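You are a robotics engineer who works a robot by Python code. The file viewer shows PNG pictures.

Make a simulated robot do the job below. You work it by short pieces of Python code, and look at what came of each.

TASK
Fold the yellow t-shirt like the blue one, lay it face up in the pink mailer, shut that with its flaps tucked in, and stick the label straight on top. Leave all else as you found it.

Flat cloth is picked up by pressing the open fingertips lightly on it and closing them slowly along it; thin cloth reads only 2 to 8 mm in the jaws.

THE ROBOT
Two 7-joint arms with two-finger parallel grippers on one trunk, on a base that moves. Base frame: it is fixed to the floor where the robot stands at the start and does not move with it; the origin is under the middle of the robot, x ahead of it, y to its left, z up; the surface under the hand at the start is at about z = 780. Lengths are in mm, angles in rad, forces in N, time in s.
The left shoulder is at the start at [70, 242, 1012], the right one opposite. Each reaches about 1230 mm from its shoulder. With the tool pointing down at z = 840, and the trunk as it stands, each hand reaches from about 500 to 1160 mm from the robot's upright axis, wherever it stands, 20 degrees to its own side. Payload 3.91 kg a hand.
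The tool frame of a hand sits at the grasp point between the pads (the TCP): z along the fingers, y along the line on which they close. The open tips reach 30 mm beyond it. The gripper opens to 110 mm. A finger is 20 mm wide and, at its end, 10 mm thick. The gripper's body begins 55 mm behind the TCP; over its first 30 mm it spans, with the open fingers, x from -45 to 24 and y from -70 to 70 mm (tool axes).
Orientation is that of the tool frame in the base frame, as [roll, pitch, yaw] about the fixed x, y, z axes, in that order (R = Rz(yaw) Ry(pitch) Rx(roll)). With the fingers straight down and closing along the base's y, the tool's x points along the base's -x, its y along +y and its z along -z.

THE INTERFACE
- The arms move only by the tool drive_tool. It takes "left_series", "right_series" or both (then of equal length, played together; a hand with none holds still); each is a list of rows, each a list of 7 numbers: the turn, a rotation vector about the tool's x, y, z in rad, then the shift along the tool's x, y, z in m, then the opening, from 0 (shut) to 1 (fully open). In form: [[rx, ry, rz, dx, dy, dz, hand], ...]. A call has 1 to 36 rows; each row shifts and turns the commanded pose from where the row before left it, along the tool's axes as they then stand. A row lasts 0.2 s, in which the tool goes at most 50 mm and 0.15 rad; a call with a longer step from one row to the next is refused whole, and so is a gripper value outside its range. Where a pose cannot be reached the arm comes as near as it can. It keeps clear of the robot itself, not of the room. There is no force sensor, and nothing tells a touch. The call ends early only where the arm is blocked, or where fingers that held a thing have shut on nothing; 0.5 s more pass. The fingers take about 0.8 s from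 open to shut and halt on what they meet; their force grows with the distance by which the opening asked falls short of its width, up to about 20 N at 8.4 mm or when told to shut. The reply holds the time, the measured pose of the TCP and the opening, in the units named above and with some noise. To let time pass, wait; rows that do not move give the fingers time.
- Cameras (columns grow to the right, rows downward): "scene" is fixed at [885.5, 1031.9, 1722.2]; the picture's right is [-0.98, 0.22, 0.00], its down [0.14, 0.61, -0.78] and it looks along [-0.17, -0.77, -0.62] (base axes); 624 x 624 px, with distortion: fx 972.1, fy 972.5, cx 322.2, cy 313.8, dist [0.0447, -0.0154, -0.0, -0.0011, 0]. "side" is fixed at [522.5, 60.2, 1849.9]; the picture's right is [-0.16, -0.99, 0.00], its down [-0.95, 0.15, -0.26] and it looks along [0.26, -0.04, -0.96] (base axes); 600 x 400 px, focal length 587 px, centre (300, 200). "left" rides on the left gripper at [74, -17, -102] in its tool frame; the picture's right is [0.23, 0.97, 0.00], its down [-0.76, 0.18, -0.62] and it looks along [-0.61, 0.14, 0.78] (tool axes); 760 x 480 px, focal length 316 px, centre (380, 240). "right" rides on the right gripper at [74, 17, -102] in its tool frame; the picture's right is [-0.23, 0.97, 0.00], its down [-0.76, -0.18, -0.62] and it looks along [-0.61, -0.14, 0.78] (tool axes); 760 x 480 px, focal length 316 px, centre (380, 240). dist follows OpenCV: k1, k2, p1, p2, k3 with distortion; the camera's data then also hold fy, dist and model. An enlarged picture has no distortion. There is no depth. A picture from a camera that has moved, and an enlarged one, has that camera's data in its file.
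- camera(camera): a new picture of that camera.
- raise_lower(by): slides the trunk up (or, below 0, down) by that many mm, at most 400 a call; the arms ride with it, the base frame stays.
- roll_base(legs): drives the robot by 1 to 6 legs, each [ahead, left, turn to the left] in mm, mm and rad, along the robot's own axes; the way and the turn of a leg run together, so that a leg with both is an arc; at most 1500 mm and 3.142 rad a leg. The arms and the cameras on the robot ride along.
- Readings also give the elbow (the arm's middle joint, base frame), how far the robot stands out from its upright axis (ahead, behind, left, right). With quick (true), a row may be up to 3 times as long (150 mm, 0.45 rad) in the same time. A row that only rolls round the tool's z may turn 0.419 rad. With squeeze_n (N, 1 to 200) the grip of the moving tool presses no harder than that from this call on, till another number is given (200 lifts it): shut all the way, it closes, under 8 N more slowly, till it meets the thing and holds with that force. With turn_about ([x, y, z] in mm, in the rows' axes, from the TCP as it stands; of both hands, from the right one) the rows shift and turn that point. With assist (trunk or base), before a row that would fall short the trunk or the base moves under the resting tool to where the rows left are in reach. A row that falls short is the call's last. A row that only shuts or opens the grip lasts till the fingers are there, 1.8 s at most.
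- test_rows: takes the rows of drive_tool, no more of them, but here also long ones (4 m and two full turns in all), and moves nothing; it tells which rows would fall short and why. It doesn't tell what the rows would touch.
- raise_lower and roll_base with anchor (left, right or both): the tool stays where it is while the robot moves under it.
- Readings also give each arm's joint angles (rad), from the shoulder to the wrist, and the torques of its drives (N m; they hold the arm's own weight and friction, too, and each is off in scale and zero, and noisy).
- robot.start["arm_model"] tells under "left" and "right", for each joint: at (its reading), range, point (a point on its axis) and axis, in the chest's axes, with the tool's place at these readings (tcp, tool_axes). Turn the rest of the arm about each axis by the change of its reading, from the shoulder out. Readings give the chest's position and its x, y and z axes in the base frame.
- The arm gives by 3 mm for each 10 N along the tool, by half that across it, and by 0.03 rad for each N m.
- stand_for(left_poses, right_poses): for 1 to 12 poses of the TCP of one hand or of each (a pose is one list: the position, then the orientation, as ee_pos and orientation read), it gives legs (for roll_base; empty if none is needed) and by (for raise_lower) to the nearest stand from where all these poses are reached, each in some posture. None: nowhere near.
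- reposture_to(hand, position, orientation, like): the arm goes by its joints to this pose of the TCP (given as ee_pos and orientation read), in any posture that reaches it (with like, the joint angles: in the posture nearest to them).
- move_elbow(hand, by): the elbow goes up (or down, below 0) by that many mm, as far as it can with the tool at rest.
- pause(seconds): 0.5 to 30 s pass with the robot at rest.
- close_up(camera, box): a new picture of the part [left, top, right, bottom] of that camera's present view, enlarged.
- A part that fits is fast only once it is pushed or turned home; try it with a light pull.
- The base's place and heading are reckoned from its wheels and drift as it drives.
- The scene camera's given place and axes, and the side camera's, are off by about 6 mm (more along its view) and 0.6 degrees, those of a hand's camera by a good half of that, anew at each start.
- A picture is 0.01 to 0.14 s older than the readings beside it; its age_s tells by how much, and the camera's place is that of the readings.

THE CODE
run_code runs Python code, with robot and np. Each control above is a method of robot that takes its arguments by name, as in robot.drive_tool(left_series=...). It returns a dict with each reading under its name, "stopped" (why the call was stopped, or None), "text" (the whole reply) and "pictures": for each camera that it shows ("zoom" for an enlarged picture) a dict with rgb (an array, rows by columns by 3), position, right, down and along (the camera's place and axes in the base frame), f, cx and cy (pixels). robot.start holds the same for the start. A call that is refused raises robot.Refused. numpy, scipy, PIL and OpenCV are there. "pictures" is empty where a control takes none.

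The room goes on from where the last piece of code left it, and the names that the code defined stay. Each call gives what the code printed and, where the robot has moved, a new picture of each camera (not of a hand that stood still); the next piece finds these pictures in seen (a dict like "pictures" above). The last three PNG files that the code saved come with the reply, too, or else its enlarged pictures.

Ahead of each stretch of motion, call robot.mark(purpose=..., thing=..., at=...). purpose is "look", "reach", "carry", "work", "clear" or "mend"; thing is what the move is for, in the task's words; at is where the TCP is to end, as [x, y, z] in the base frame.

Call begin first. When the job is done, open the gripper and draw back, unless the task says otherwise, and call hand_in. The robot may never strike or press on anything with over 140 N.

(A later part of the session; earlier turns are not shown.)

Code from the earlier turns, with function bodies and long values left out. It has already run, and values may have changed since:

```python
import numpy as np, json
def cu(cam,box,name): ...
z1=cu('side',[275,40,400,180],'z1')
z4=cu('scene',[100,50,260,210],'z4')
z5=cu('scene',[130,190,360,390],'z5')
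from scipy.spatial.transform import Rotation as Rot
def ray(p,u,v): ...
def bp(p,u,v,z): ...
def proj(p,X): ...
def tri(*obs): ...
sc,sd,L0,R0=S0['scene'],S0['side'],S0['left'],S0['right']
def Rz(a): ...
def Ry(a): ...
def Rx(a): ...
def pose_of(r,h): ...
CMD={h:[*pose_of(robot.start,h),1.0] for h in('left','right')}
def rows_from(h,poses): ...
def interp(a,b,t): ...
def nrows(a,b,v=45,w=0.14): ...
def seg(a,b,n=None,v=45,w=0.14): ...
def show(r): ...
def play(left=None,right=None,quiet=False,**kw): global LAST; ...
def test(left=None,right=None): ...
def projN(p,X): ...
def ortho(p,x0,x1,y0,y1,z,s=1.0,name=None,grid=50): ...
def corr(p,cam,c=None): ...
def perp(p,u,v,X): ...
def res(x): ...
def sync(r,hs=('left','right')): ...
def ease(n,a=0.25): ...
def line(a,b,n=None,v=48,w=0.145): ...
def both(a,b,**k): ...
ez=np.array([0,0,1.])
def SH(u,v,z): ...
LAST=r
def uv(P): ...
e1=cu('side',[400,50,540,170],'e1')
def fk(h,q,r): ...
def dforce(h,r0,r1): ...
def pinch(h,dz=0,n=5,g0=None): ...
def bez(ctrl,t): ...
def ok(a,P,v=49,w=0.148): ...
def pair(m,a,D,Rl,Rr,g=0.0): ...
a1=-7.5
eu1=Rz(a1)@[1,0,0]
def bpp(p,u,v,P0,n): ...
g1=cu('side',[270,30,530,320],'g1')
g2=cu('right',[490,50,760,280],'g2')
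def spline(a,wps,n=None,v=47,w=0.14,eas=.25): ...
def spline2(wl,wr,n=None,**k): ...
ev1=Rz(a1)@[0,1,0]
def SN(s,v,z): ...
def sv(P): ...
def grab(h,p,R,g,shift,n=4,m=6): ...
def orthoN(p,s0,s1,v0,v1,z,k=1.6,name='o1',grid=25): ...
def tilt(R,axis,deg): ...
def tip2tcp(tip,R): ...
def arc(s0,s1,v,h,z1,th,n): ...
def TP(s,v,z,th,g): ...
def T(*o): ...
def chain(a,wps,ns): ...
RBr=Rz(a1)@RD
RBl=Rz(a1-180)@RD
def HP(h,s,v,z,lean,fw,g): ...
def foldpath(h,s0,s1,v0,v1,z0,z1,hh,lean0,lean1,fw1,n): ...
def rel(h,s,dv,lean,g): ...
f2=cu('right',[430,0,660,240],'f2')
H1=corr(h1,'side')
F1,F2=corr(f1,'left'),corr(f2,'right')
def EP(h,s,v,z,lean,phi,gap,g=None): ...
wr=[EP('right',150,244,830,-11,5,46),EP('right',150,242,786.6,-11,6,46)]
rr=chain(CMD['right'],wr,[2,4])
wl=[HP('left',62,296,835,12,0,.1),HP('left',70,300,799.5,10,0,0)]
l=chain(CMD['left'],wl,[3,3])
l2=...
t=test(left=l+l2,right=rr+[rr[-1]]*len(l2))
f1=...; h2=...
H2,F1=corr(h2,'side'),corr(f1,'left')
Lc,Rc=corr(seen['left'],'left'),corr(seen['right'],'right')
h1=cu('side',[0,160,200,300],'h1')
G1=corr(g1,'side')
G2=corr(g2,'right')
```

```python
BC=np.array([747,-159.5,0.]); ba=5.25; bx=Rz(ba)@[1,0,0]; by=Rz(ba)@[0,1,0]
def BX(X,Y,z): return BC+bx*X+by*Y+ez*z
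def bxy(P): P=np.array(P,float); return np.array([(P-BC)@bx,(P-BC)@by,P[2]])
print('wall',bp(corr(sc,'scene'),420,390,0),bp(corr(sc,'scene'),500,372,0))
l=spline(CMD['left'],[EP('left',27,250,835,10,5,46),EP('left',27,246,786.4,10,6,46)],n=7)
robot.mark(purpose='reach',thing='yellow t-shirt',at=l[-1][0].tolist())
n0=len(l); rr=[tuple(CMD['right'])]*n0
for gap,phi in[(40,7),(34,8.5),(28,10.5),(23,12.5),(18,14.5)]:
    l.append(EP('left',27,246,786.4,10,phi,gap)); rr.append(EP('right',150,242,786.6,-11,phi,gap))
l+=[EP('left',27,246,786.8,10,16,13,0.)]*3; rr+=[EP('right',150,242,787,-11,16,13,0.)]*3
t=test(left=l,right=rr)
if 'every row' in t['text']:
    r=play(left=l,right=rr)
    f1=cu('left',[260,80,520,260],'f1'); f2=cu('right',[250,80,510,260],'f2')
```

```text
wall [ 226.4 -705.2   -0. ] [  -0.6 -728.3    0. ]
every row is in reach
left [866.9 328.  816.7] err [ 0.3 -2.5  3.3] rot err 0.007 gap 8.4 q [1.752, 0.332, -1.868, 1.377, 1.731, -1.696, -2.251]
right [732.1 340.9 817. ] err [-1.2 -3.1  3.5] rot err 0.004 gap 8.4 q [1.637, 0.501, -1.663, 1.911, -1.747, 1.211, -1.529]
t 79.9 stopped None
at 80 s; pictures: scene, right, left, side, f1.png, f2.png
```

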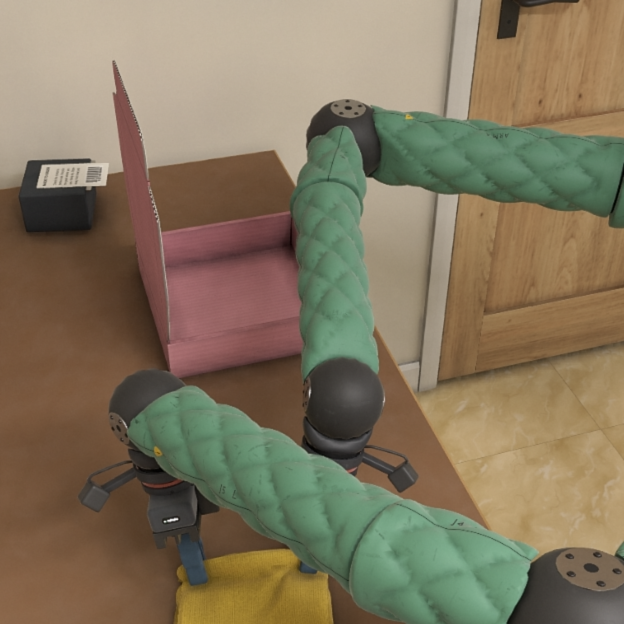

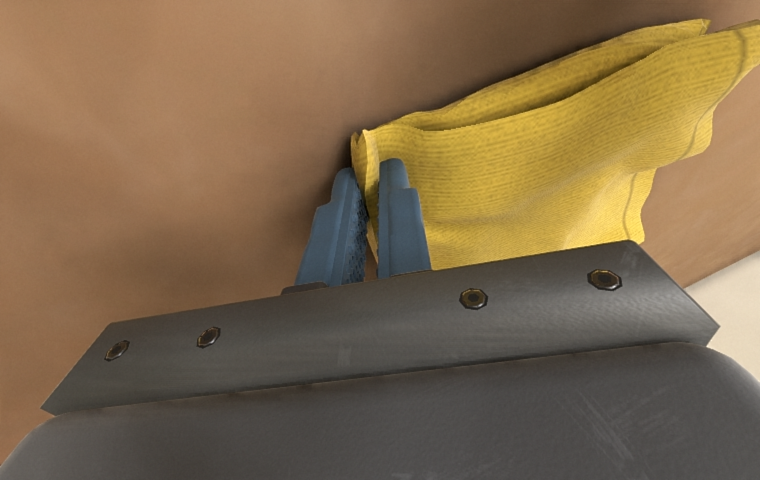

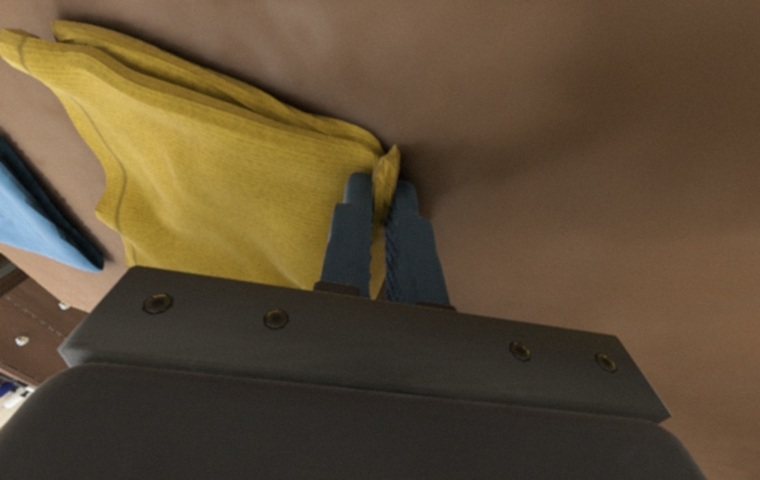

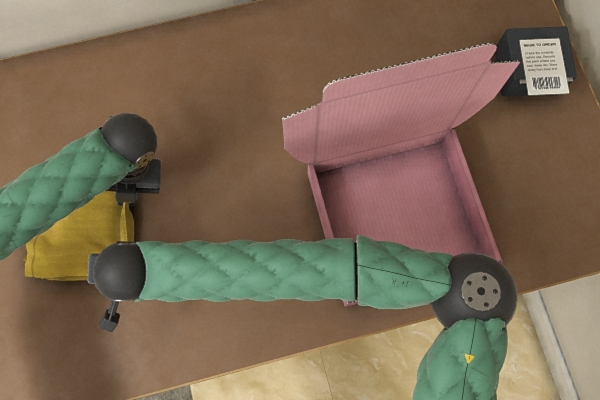

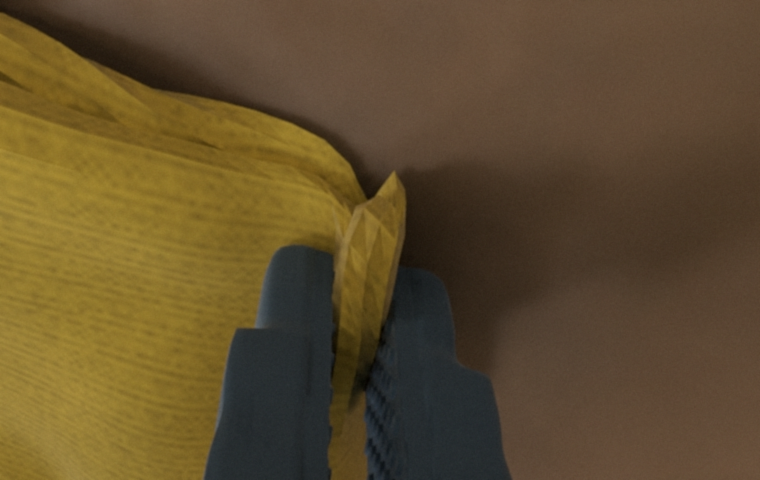

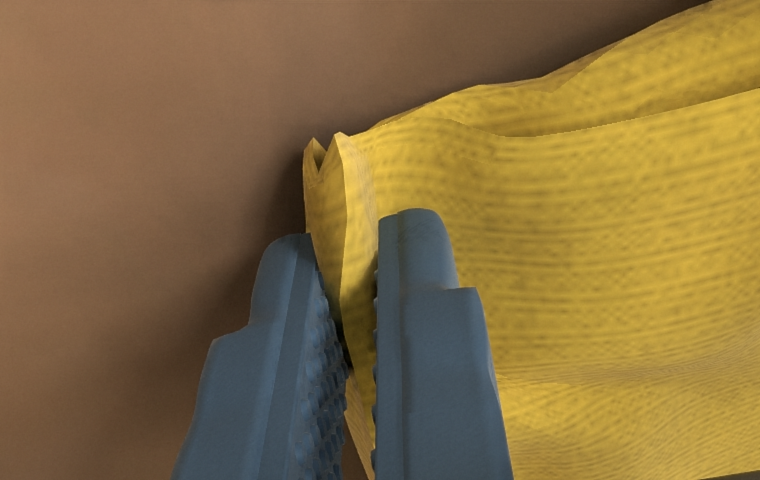

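```python
def PK(m,ang,fw,ll=10,lr=-11,D=124,g=0.0,dv=2):
    Q=Rz(ang); e_u=Q@eu1; e_v=Q@ev1; out=[]
    for h,sg,lean in(('left',1,ll),('right',-1,lr)):
        R=Q@(RBl if h=='left' else RBr); R=tilt(tilt(R,e_v,lean),-e_u,fw)
        out.append((tip2tcp(np.array(m,float)+sg*(e_u*D/2+e_v*dv),R),R,g))
    return out
A1=ba+90-a1
m0=SN(88.5,237.7,785)
print([np.round(a[0]-CMD[h][0],1) for a,h in zip(PK(m0,0,-16,D=123),('left','right'))])
def smoothpath(K,n,eas=.2,k=0.07):
    K=np.array(K,float); d=np.r_[0,np.cumsum(np.maximum(np.linalg.norm(np.diff(K[:,:3],axis=0),axis=1),np.abs(np.diff(K[:,3]))*6))]
    N=600; t=np.linspace(0,d[-1],N); P=np.stack([np.interp(t,d,K[:,j]) for j in range(K.shape[1])],1); Ps=P.copy(); kk=int(k*N)
    for i in range(N):
        j=min(kk,i,N-1-i); Ps[i]=P[i-j:i+j+1].mean(0)
    return Ps[np.round(ease(n,eas)*(N-1)).astype(int)]
K=[[*m0,0,-16],[800,350,930,0,-8],[775,270,1060,25,0],[740,60,1075,70,10],[765,-145,1070,A1,22],[*BX(88,0,1008),A1,32]]
for n in range(24,37):
    Q=smoothpath(K,n); PP=[PK(q[:3],q[3],q[4]) for q in Q]; l=[p[0] for p in PP]; rr=[p[1] for p in PP]
    if ok(CMD['left'],l) and ok(CMD['right'],rr): break
print(n); print(Q[::3])
t=test(left=l,right=rr)
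if 'every row' in t['text']:
    robot.mark(purpose='carry',thing='yellow t-shirt',at=PK(BX(-70,0,800),A1,20)[1][0].tolist())
    r=play(left=l,right=rr); print(r['left_elbow'],r['right_elbow'])
```

```text
[array([-0. , -0.1, -0. ]), array([-0. , -0.1, -0.2])]
24
[[ 801.2  345.6  795.2    0.   -15.4]
 [ 800.3  348.   880.7    0.1  -10.7]
 [ 787.3  309.4  996.    12.7   -3.9]
 [ 768.5  230.8 1062.4   33.4    1.9]
 [ 751.9  131.6 1069.9   54.7    6.6]
 [ 744.9   25.3 1073.9   75.4   12.1]
 [ 760.4  -99.7 1070.3   95.5   19.5]
 [ 811.9 -149.3 1028.2  102.8   28.7]]
left hand would fall short: row 18, 19, 20, 21, 22, 23, 24 (row 18: the arm would meet the other arm; short by 43.0 mm and 0.122 rad; another posture of the arm reaches the last pose; with assist the robot looks for a place from which the rows are in reach)
right hand would fall short: row 14, 15, 16, 17, 18, 19, 20, 21, 22, 23, 24 (row 14: joint 7 at its end (1 is at the shoulder); short by 6.0 mm and 0.017 rad; another posture of the arm reaches the last pose; with assist the robot looks for a place from which the rows are in reach)
at 80 s; pictures: scene, side
```

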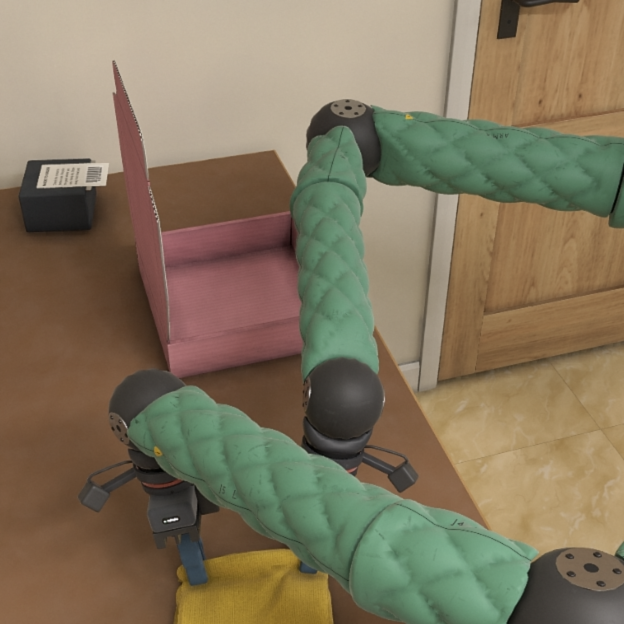

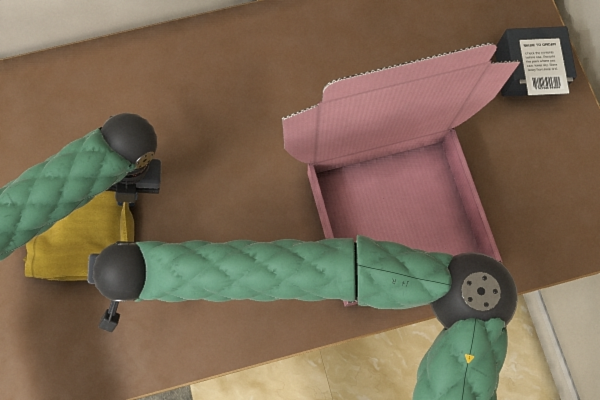

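```python
RBr0=RBr.copy()
def RP_(yaw,s,v,z,lean,phi,gap,g=None):
    c,s_=np.cos(np.radians(phi)),np.sin(np.radians(phi))
    R=tilt(tilt(Rz(yaw)@RBr0,ev1,lean),-eu1,-phi)
    return (tip2tcp(SN(s,v-gap/2*c,z-gap/2*s_),R),R,gap/110 if g is None else g)
reg=[RP_(0,150,244,792,-11,12,28),RP_(0,155,246,835,-13,8,46),RP_(-60,165,248,848,-16,6,46),RP_(-120,165,248,848,-16,6,46),RP_(-180,155,244,835,-13,6,46),RP_(-180,150,242,786.6,-11,6,46),RP_(-180,150,242,787,-11,16,13)]
RBr=RBl.copy()
Qc=smoothpath(K,12); PPc=[PK(q[:3],q[3],q[4]) for q in Qc]
lay=[PK(BX(X,0,z),A1,fw) for X,z,fw in[(80,970,32),(20,900,28),(-40,830,22),(-70,800,20),(-80,880,10)]]
t=test(left=[tuple(CMD['left'])]*len(reg)+[p[0] for p in PPc+lay],right=reg+[p[1] for p in PPc+lay])
```

```text
right hand would fall short: row 5 (row 5: the arm would meet the other arm; short by 13.0 mm and 0.785 rad; another posture of the arm reaches the last pose; with assist the robot looks for a place from which the rows are in reach)
at 80 s; pictures: scene, side
```

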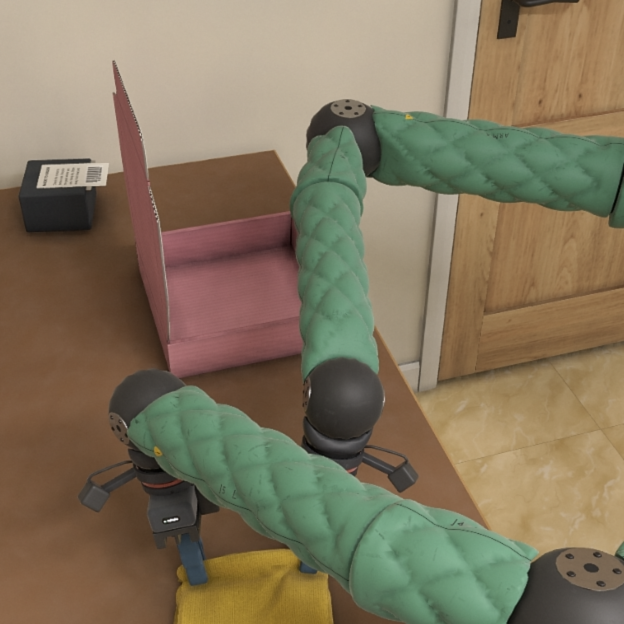

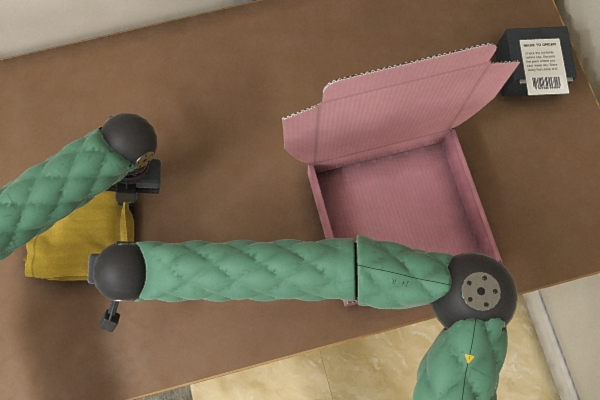

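```python
a=RP_(0,150,244,791,-11,13,26); b=RP_(0,156,242,815,-13,9,40); c=RP_(0,175,232,836,-16,6,46)
rr=[a,b,c]
tipc=c[0]+30*c[1][:,2]
for i,(s,v) in enumerate([(183,204),(188,200),(190,198),(190,198),(188,200),(184,203),(178,208),(170,213)]):
    R=c[1]@Rz(180*(i+1)/8)
    rr.append((tip2tcp(SN(s,v,835),R),R,46/110))
e=RP_(-180,154,243,826,-12,6,46)
print(Rot.from_matrix(rr[-1][1].T@e[1]).magnitude(), (rr[5][1][:,0]@ev1))
rr+=[e]
t=test(right=rr)
if 'every row' in t['text']:
    robot.mark(purpose='mend',thing='yellow t-shirt',at=RP_(-180,150,242,786.6,-11,6,46)[0].tolist())
    try:
        r=play(right=rr)
    except robot.Refused as ex: print('refused',ex)
```

```text
0.06981317007977318 0.9298442793867547
every row is in reach
refused row 4 steps farther than a row can; nothing moved
at 80 s; pictures: scene, side
```

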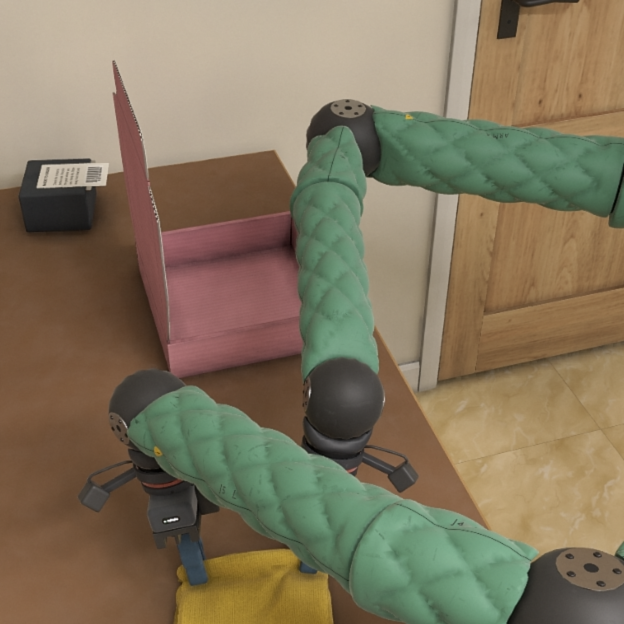

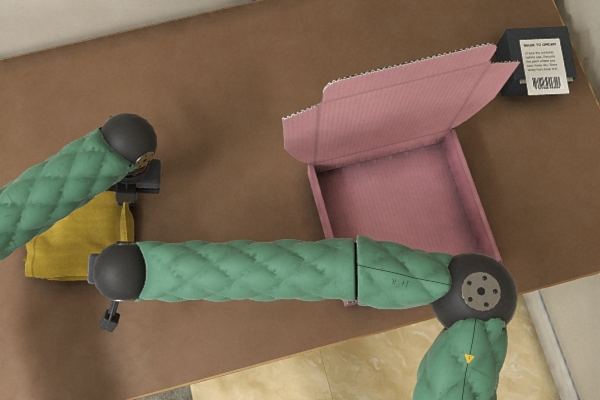

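```python
c=RP_(0,175,232,836,-16,6,46); Rc_=c[1]
top=tip2tcp(SN(186,202,835),Rc_)
rr=[a,b,c,(top,Rc_@Rz(8),46/110)]
for i in range(7): rr.append((top,Rc_@Rz(8+(i+1)*164/7),46/110))
rr+=[(tip2tcp(SN(170,213,835),Rc_),Rc_@Rz(180),46/110),e]
_rf=rows_from
def rows_from(h,poses):
    return [[0.0 if abs(x)<1e-9 else x for x in row] for row in _rf(h,poses)]
t=test(right=rr)
if 'every row' in t['text']:
    robot.mark(purpose='mend',thing='yellow t-shirt',at=RP_(-180,150,242,786.6,-11,6,46)[0].tolist())
    r=play(right=rr)
    h1=cu('side',[0,160,200,300],'h1'); orthoN(corr(h1,'side'),-30,210,170,460,799,2.6,'o1')
```

```text
every row is in reach
left [866.7 327.9 816.3] err [ 0.1 -2.6  2.9] rot err 0.006 gap 7.7 q [1.754, 0.332, -1.868, 1.379, 1.731, -1.698, -2.25]
right [725.7 331.5 855.8] err [-1.8 -2.6  3. ] rot err 0.004 gap 46.0 q [1.566, 0.463, -1.492, 1.901, -1.773, 1.538, 1.578]
t 83.1 stopped None
at 83 s; pictures: scene, right, side, h1.png, o1.png
```

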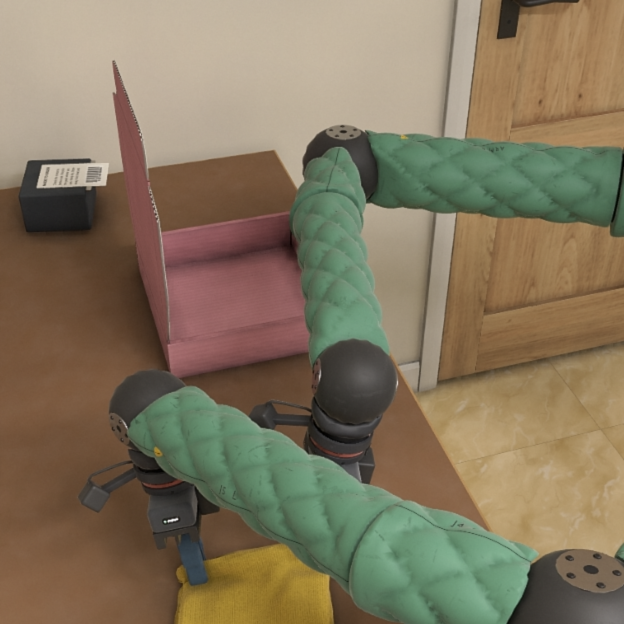

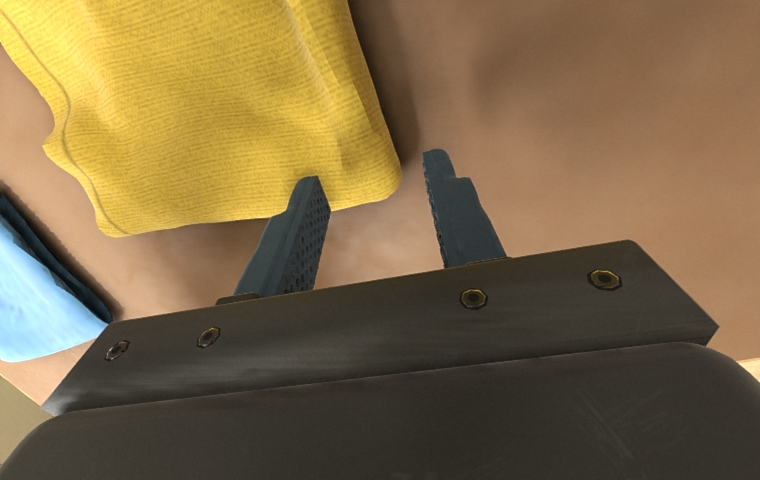

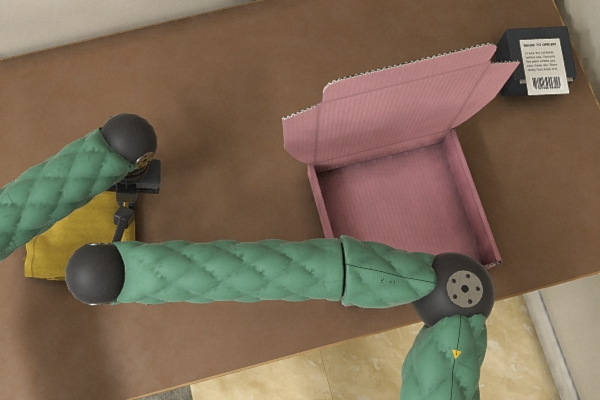

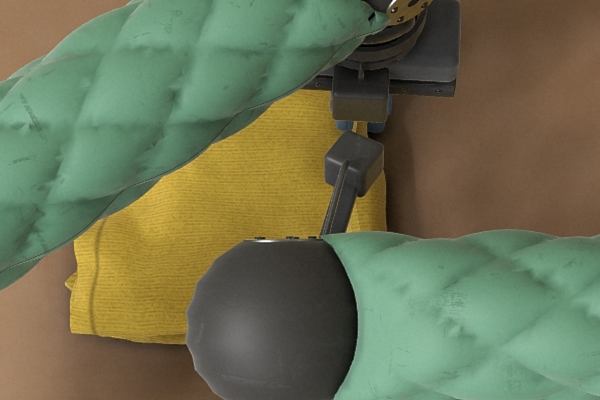

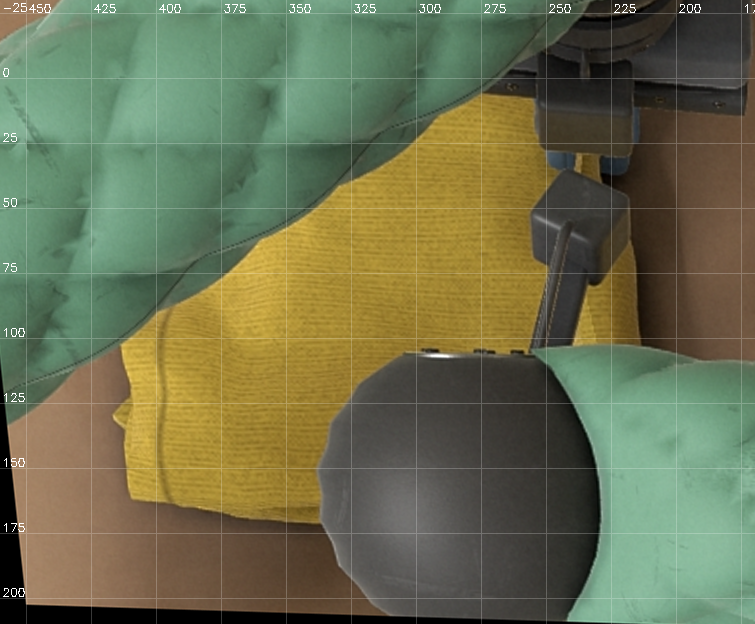

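```python
Rc=corr(seen['right'],'right'); print(sv(bp(Rc,401,178,797)),sv(bp(Rc,375,90,797)),sv(bp(Rc,350,207,795)))
r0=LAST
rr=line(CMD['right'],EP('right',149,244,785.8,-11,6,46),n=5)
for gap,phi in[(40,7),(34,8.5),(28,10.5),(23,12.5),(18,14.5)]: rr.append(EP('right',149,244,785.8,-11,phi,gap))
rr+=[EP('right',149,244,786.2,-11,16,13,0.)]*3
t=test(right=rr)
if 'every row' in t['text']:
    robot.mark(purpose='reach',thing='yellow t-shirt',at=rr[-1][0].tolist())
    r=play(right=rr); print(dforce('right',r0,r))
```

```text
[165.  207.3 797. ] [119.9 211.2 797. ] [177.3 240.6 795. ]
every row is in reach
left [866.8 327.9 816. ] err [ 0.2 -2.6  2.6] rot err 0.006 gap 7.7 q [1.754, 0.332, -1.868, 1.377, 1.731, -1.698, -2.251]
right [732.8 342.4 816.8] err [-1.8 -3.5  4.1] rot err 0.007 gap 8.2 q [1.475, 0.499, -1.471, 1.909, -1.834, 1.361, 1.581]
t 86.2 stopped None
[ 1.5 -1.3  3.6]
at 86 s; pictures: scene, right, side
```

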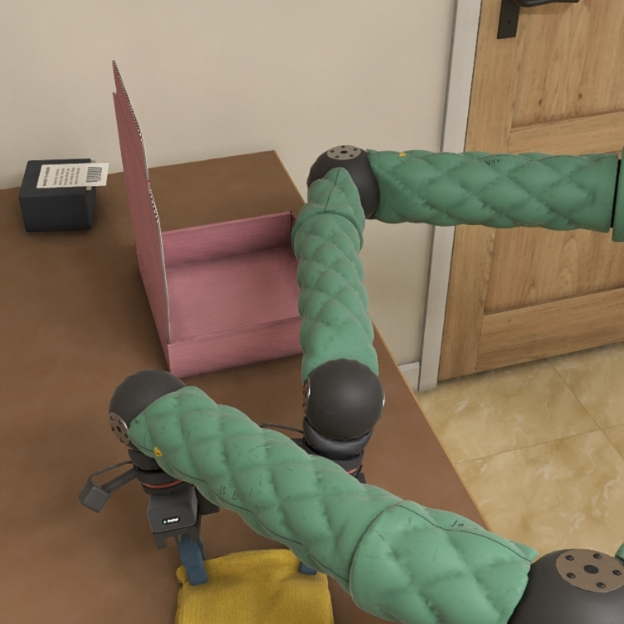

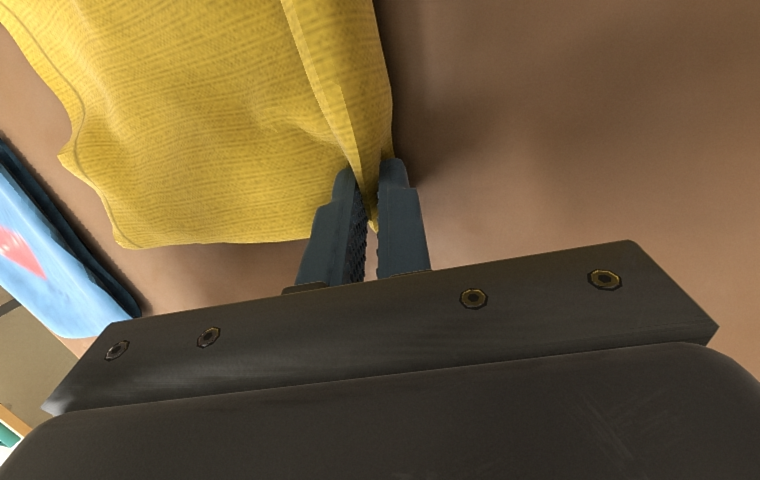

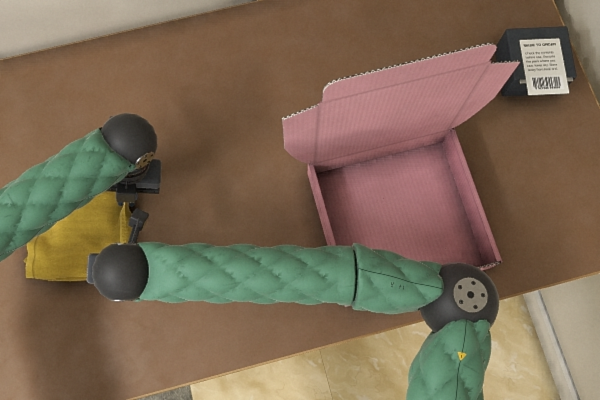

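```python
m0=SN(88,238.7,784.6)
K=[[*m0,0,-16],[800,350,930,0,-8],[775,270,1060,25,0],[740,60,1075,70,10],[765,-145,1070,A1,22],[*BX(86,0,1008),A1,32]]
for n in range(28,37):
    Q=smoothpath(K,n); PP=[PK(q[:3],q[3],q[4],D=123,dv=1) for q in Q]; l=[p[0] for p in PP]; rr=[p[1] for p in PP]
    if ok(CMD['left'],l) and ok(CMD['right'],rr): break
print(n,LAST['right_elbow'])
t=test(left=l,right=rr)
if 'every row' in t['text']:
    robot.mark(purpose='carry',thing='yellow t-shirt',at=PK(BX(-70,0,800),A1,20)[1][0].tolist())
    r=play(left=l,right=rr); print(r['left_elbow'],r['right_elbow'])
```

```text
28 [561.0, -189.0, 967.0]
every row is in reach
left [ 809.6  -87.5 1033.9] err [-0.3 -0.8  0.8] rot err 0.003 gap 7.0 q [2.157, -0.162, -1.951, 1.295, 1.707, -1.079, -0.068]
right [ 821.6 -222.2 1033.9] err [-2.6 -2.3  0.9] rot err 0.001 gap 7.2 q [1.583, 1.218, -1.223, 1.719, -1.56, 1.333, -1.208]
t 93.0 stopped None
[516.0, 401.0, 1293.0] [290.0, -459.0, 1027.0]
at 93 s; pictures: scene, right, left, side
```

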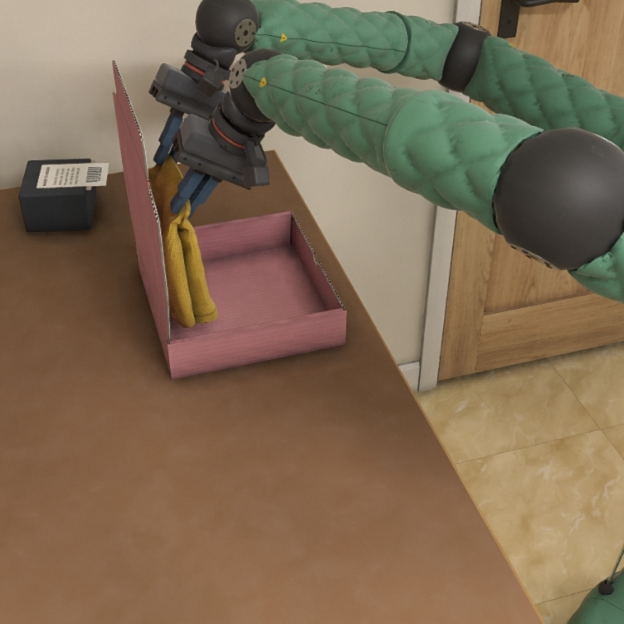

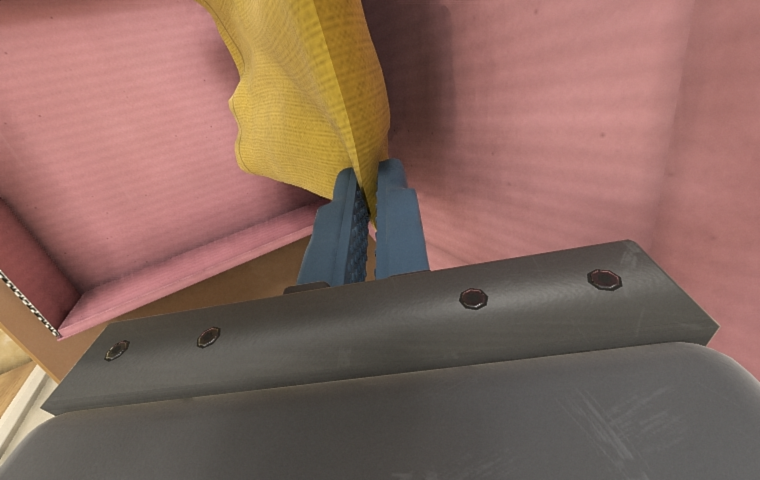

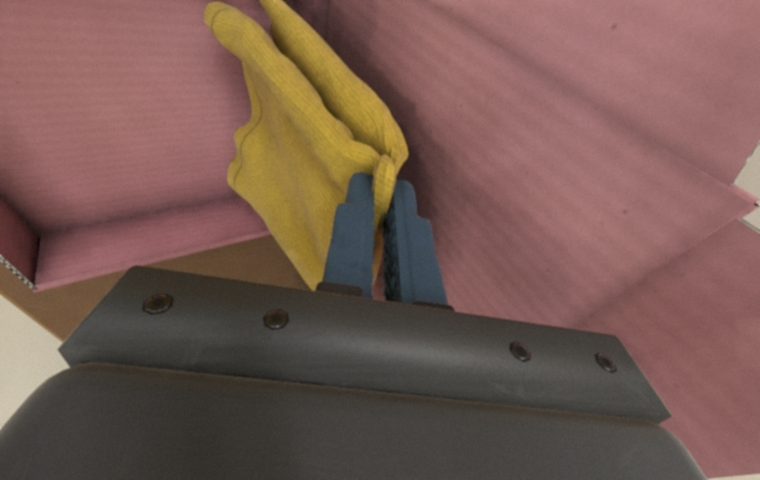

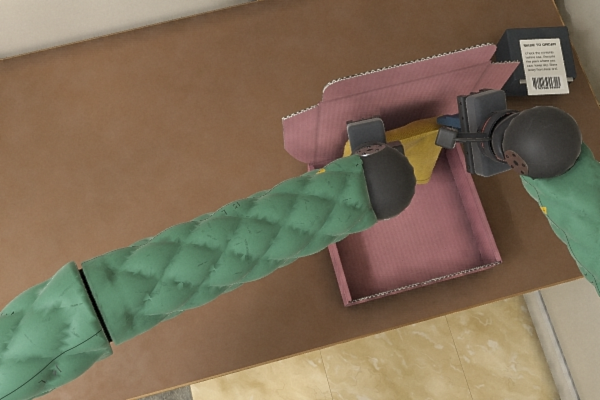

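```python
Lc,Rc,Sc,Dc=corr(seen['left'],'left'),corr(seen['right'],'right'),corr(seen['scene'],'scene'),corr(seen['side'],'side')
f1=cu('scene',[130,150,310,340],'f1'); f2=cu('left',[170,0,430,240],'f2')
def TB(*o):
    X,e=tri(*o); return bxy(X),e
print('hem left',TB((Lc,208,10),(Sc,213,319)))
print('hem right',TB((Lc,229,180),(Rc,240,167),(Dc,425,183)))
print('shoulder left',TB((Lc,264,0),(Sc,187,326)))
print('box FR',TB((Lc,35,290),(Rc,58,340)), 'lid L top',TB((Lc,755,204),(corr(z4,'scene'),188,510),(corr(z1,'side'),247,178)))
```

```text
hem left (array([ 51.4,  73.9, 822.7]), [2.4, 2.4])
hem right (array([ 43.8, -61.8, 833.3]), [1.0, 2.0, 2.6])
shoulder left (array([ 90.2,  82.5, 824.5]), [3.9, 3.9])
box FR (array([-129.4, -143. ,  842.9]), [0.6, 0.6]) lid L top (array([ 129. ,  124.5, 1098.4]), [0.8, 0.4, 0.9])
at 94 s; pictures: f1.png, f2.png
```

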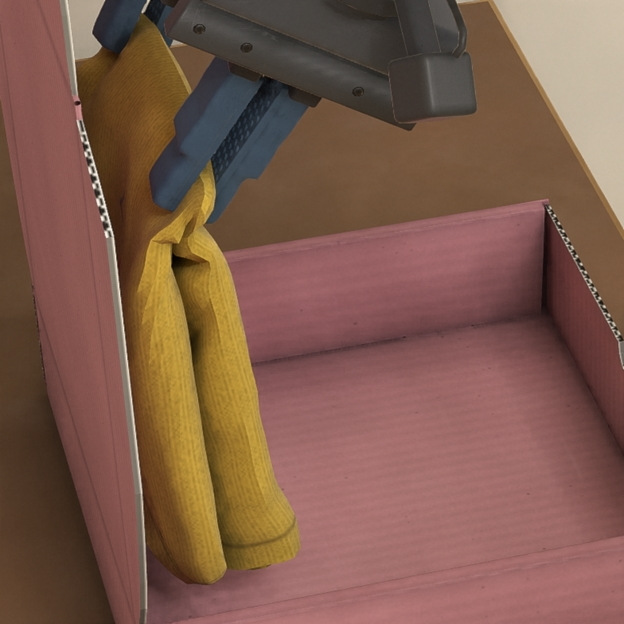

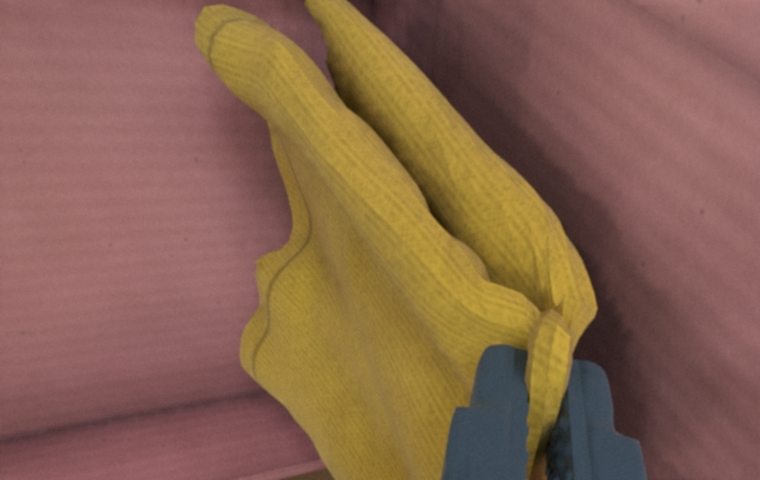

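```python
K=[[*BX(86,0,1008),A1,32],[*BX(108,0,990),A1,40],[*BX(108,0,962),A1,40],[*BX(40,0,938),A1,38],[*BX(-35,0,885),A1,26],[*BX(-97,0,822),A1,9]]
Q=smoothpath(K,22,k=.03); PP=[PK(q[:3],q[3],q[4],D=123,dv=1) for q in Q]; l=[p[0] for p in PP]; rr=[p[1] for p in PP]
print(ok(CMD['left'],l),ok(CMD['right'],rr))
t=test(left=l,right=rr)
if 'every row' in t['text']:
    r=play(left=l,right=rr); print(r['left_elbow'],r['right_elbow'])
    h1=cu('side',[300,130,510,310],'h1'); f1=cu('scene',[140,190,360,390],'f1')
```

```text
True True
every row is in reach
left [ 638.7 -102.5  851.2] err [-0. -0.  0.] rot err 0.003 gap 7.0 q [1.988, -0.157, -1.925, 1.564, 1.815, -1.025, 0.155]
right [ 650.9 -237.2  851.5] err [-2.1 -1.6  0.4] rot err 0.007 gap 7.1 q [1.361, 1.45, -1.281, 1.997, -1.464, 1.422, -1.131]
t 99.6 stopped None
[557.0, 403.0, 1215.0] [171.0, -496.0, 1002.0]
at 100 s; pictures: scene, right, left, side, h1.png, f1.png
```

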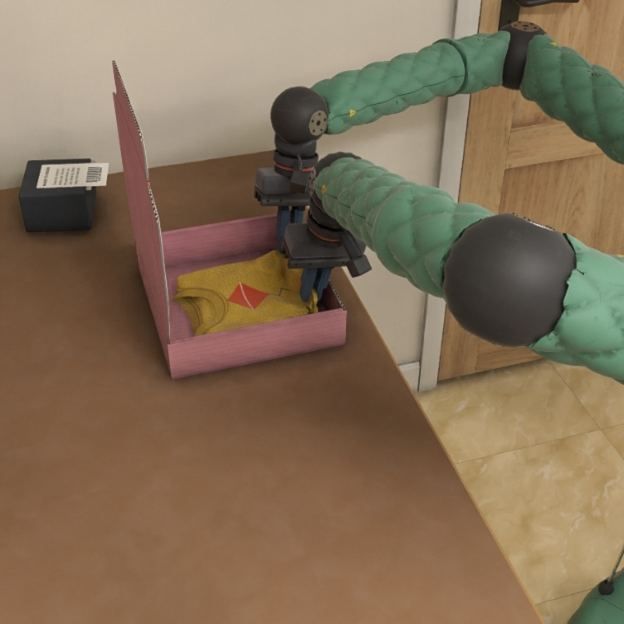

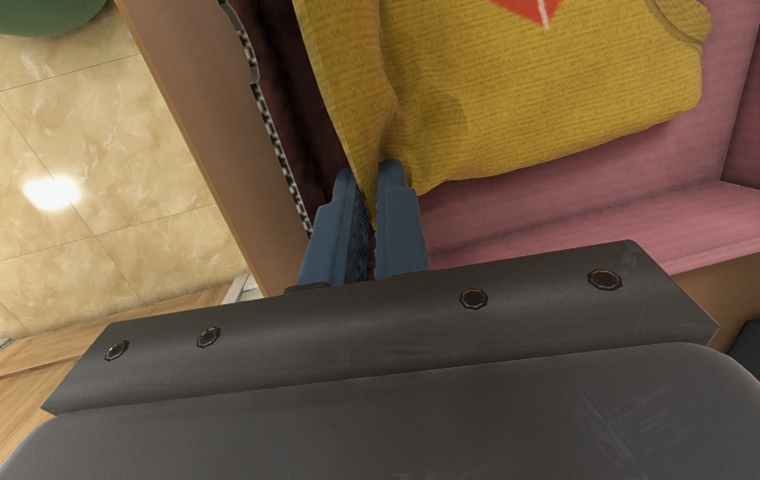

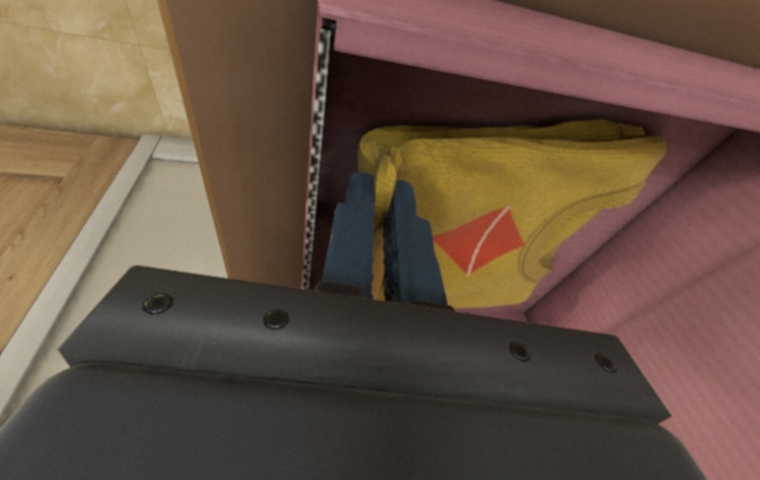

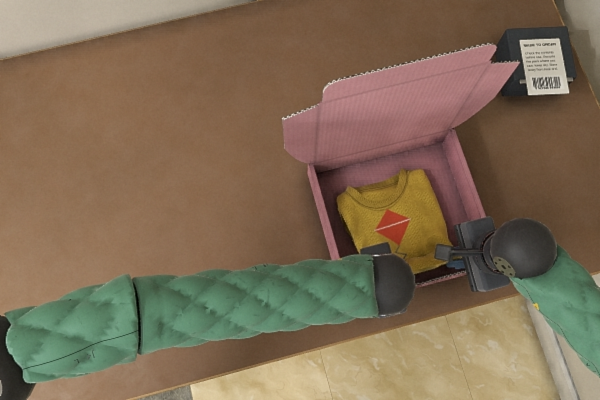

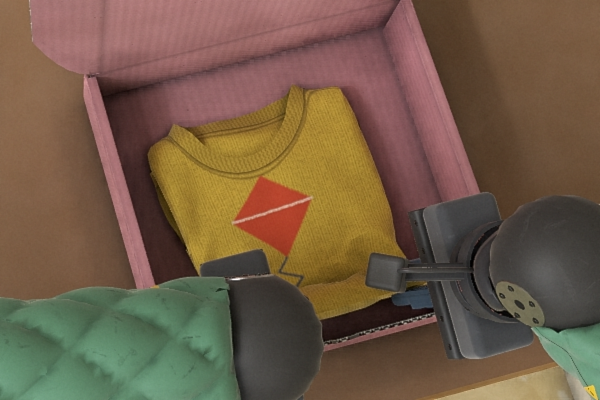

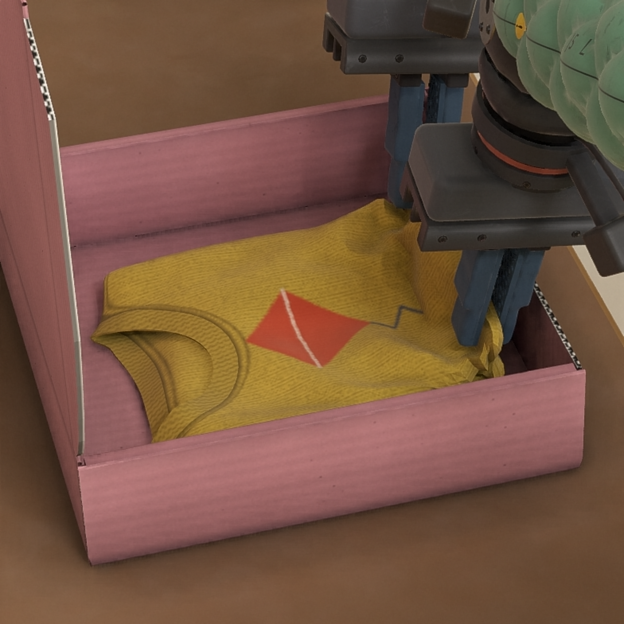

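```python
H1,F1=corr(h1,'side'),corr(f1,'scene'); Lc=corr(seen['left'],'left')
print('collar R',TB((H1,295,86),(F1,93,337)),'shoulder R',TB((H1,338,87),(F1,106,274)),'sh L',TB((H1,151,148),(Lc,664,141)),'hem L',bxy(bp(Lc,645,135,788)))
K=[[*BX(-97,0,822),A1,9],[*BX(-92,0,808),A1,12],[*BX(-68,0,803),A1,24]]
Q=smoothpath(K,7,k=.1); PP=[PK(q[:3],q[3],q[4],D=124,dv=1) for q in Q]; l=[p[0] for p in PP]; rr=[p[1] for p in PP]
r=play(left=l,right=rr)
h1=cu('side',[300,130,510,310],'h1'); f1=cu('scene',[140,190,360,390],'f1')
```

```text
collar R (array([ 94.4, -40.7, 785.6]), [0.2, 0.2]) shoulder R (array([ 79.4, -71. , 804. ]), [0.0, 0.0]) sh L (array([ 71. ,  94.5, 790.1]), [0.3, 0.3]) hem L [ 57.4  94.9 788. ]
left [ 660.  -100.4  830.8] err [-0.2 -0.4  0.8] rot err 0.003 gap 7.0 q [2.077, -0.227, -2.049, 1.606, 1.587, -0.935, 0.335]
right [ 672.3 -235.7  830.9] err [-2.3 -1.5  1. ] rot err 0.004 gap 7.2 q [1.302, 1.496, -1.293, 2.044, -1.6, 1.127, -1.152]
t 101.5 stopped None
at 102 s; pictures: scene, right, left, side, h1.png, f1.png
```

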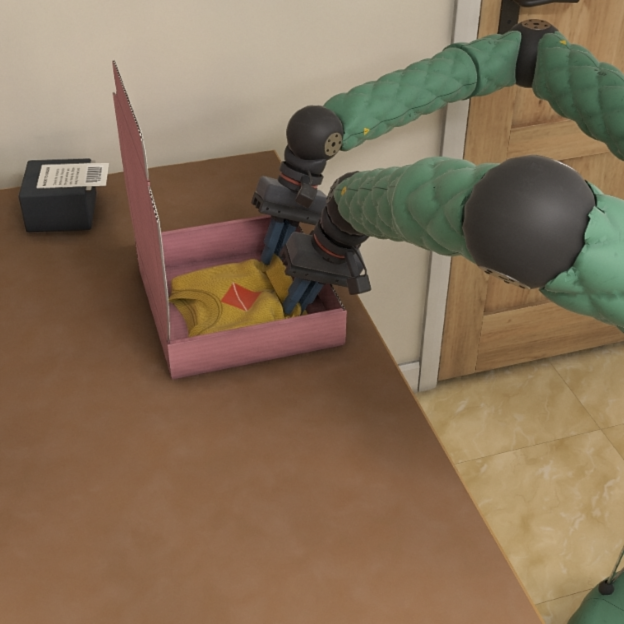

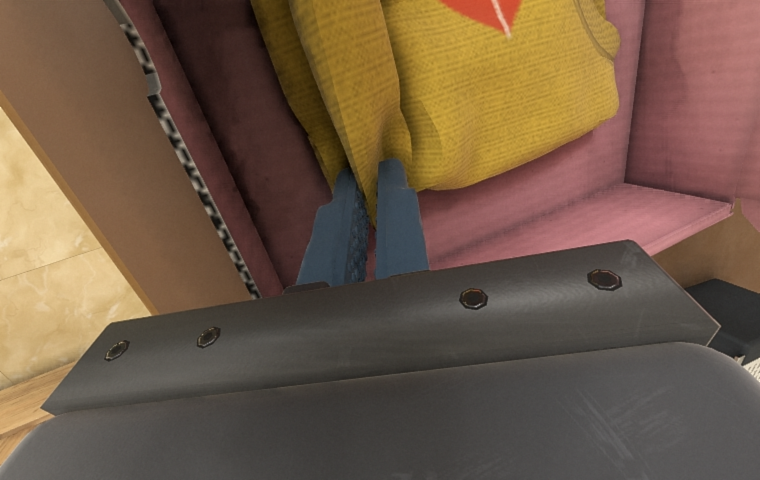

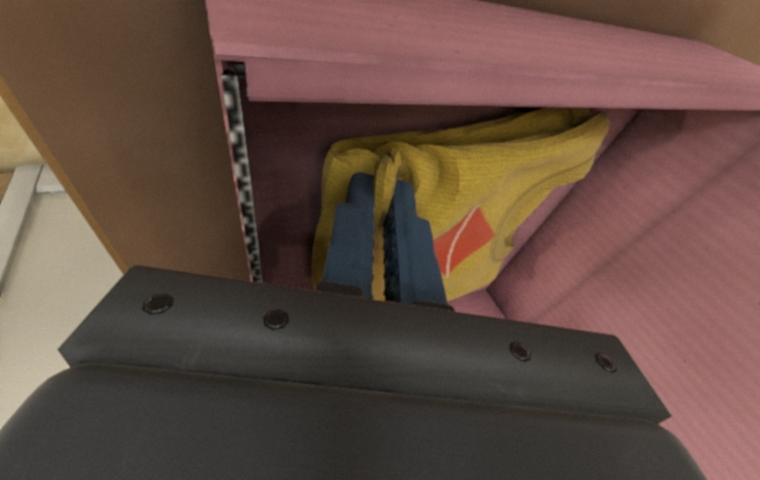

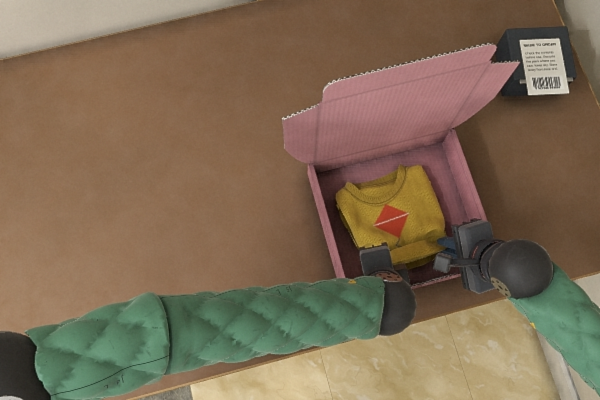

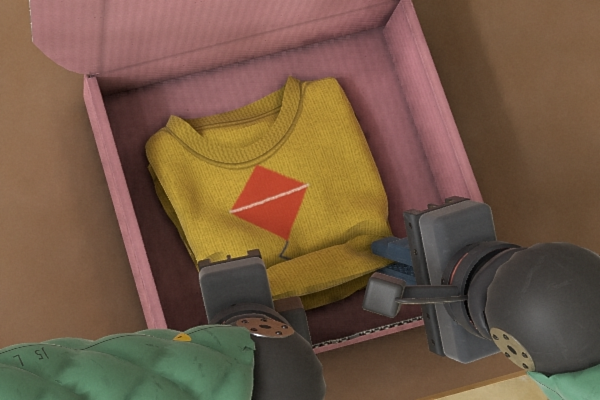

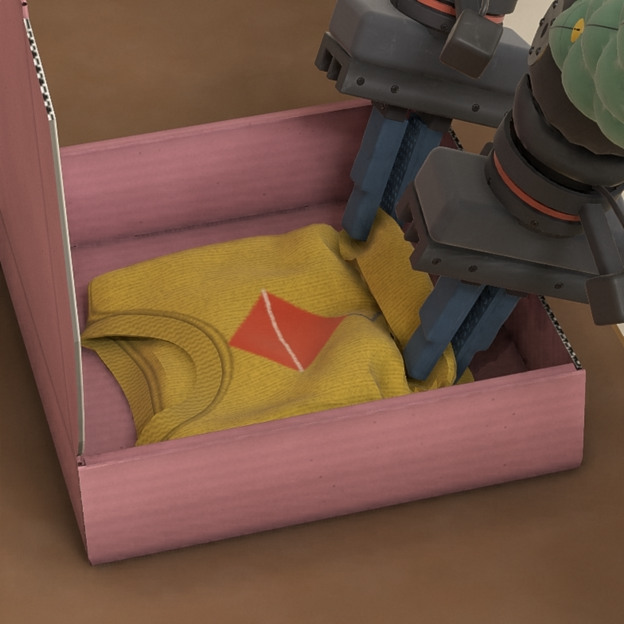

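```python
def PKB(X,z,fw,g,**k): return PK(BX(X,0,z),A1,fw,D=124,dv=1,g=g,**k)
PP=[PKB(-72,806,23,0),PKB(-80,810,21,0),PKB(-88,812,19,0),PKB(-92,812,18,0)]
r=play(left=[p[0] for p in PP],right=[p[1] for p in PP],quiet=True)
PP=[PKB(-88,813,18,.2),PKB(-88,820,18,.22),PKB(-90,838,16,.24),PKB(-88,862,12,.24),PKB(-70,885,6,.24,ll=12,lr=-13)]
robot.mark(purpose='clear',thing='yellow t-shirt',at=PP[-1][1][0].tolist())
r=play(left=[p[0] for p in PP],right=[p[1] for p in PP])
h1=cu('side',[300,130,510,310],'h1'); f1=cu('scene',[140,190,360,390],'f1')
```

```text
left [667.2 -98.4 914.1] err [ 0.2 -0.1 -0.1] rot err 0.005 gap 26.8 q [2.004, -0.115, -1.861, 1.496, 1.922, -1.084, 0.035]
right [ 679.3 -236.2  914.3] err [-2.2 -1.6  0.2] rot err 0.005 gap 27.1 q [1.464, 1.375, -1.267, 1.894, -1.37, 1.569, -1.136]
t 105.1 stopped None
at 105 s; pictures: scene, right, left, side, h1.png, f1.png
```

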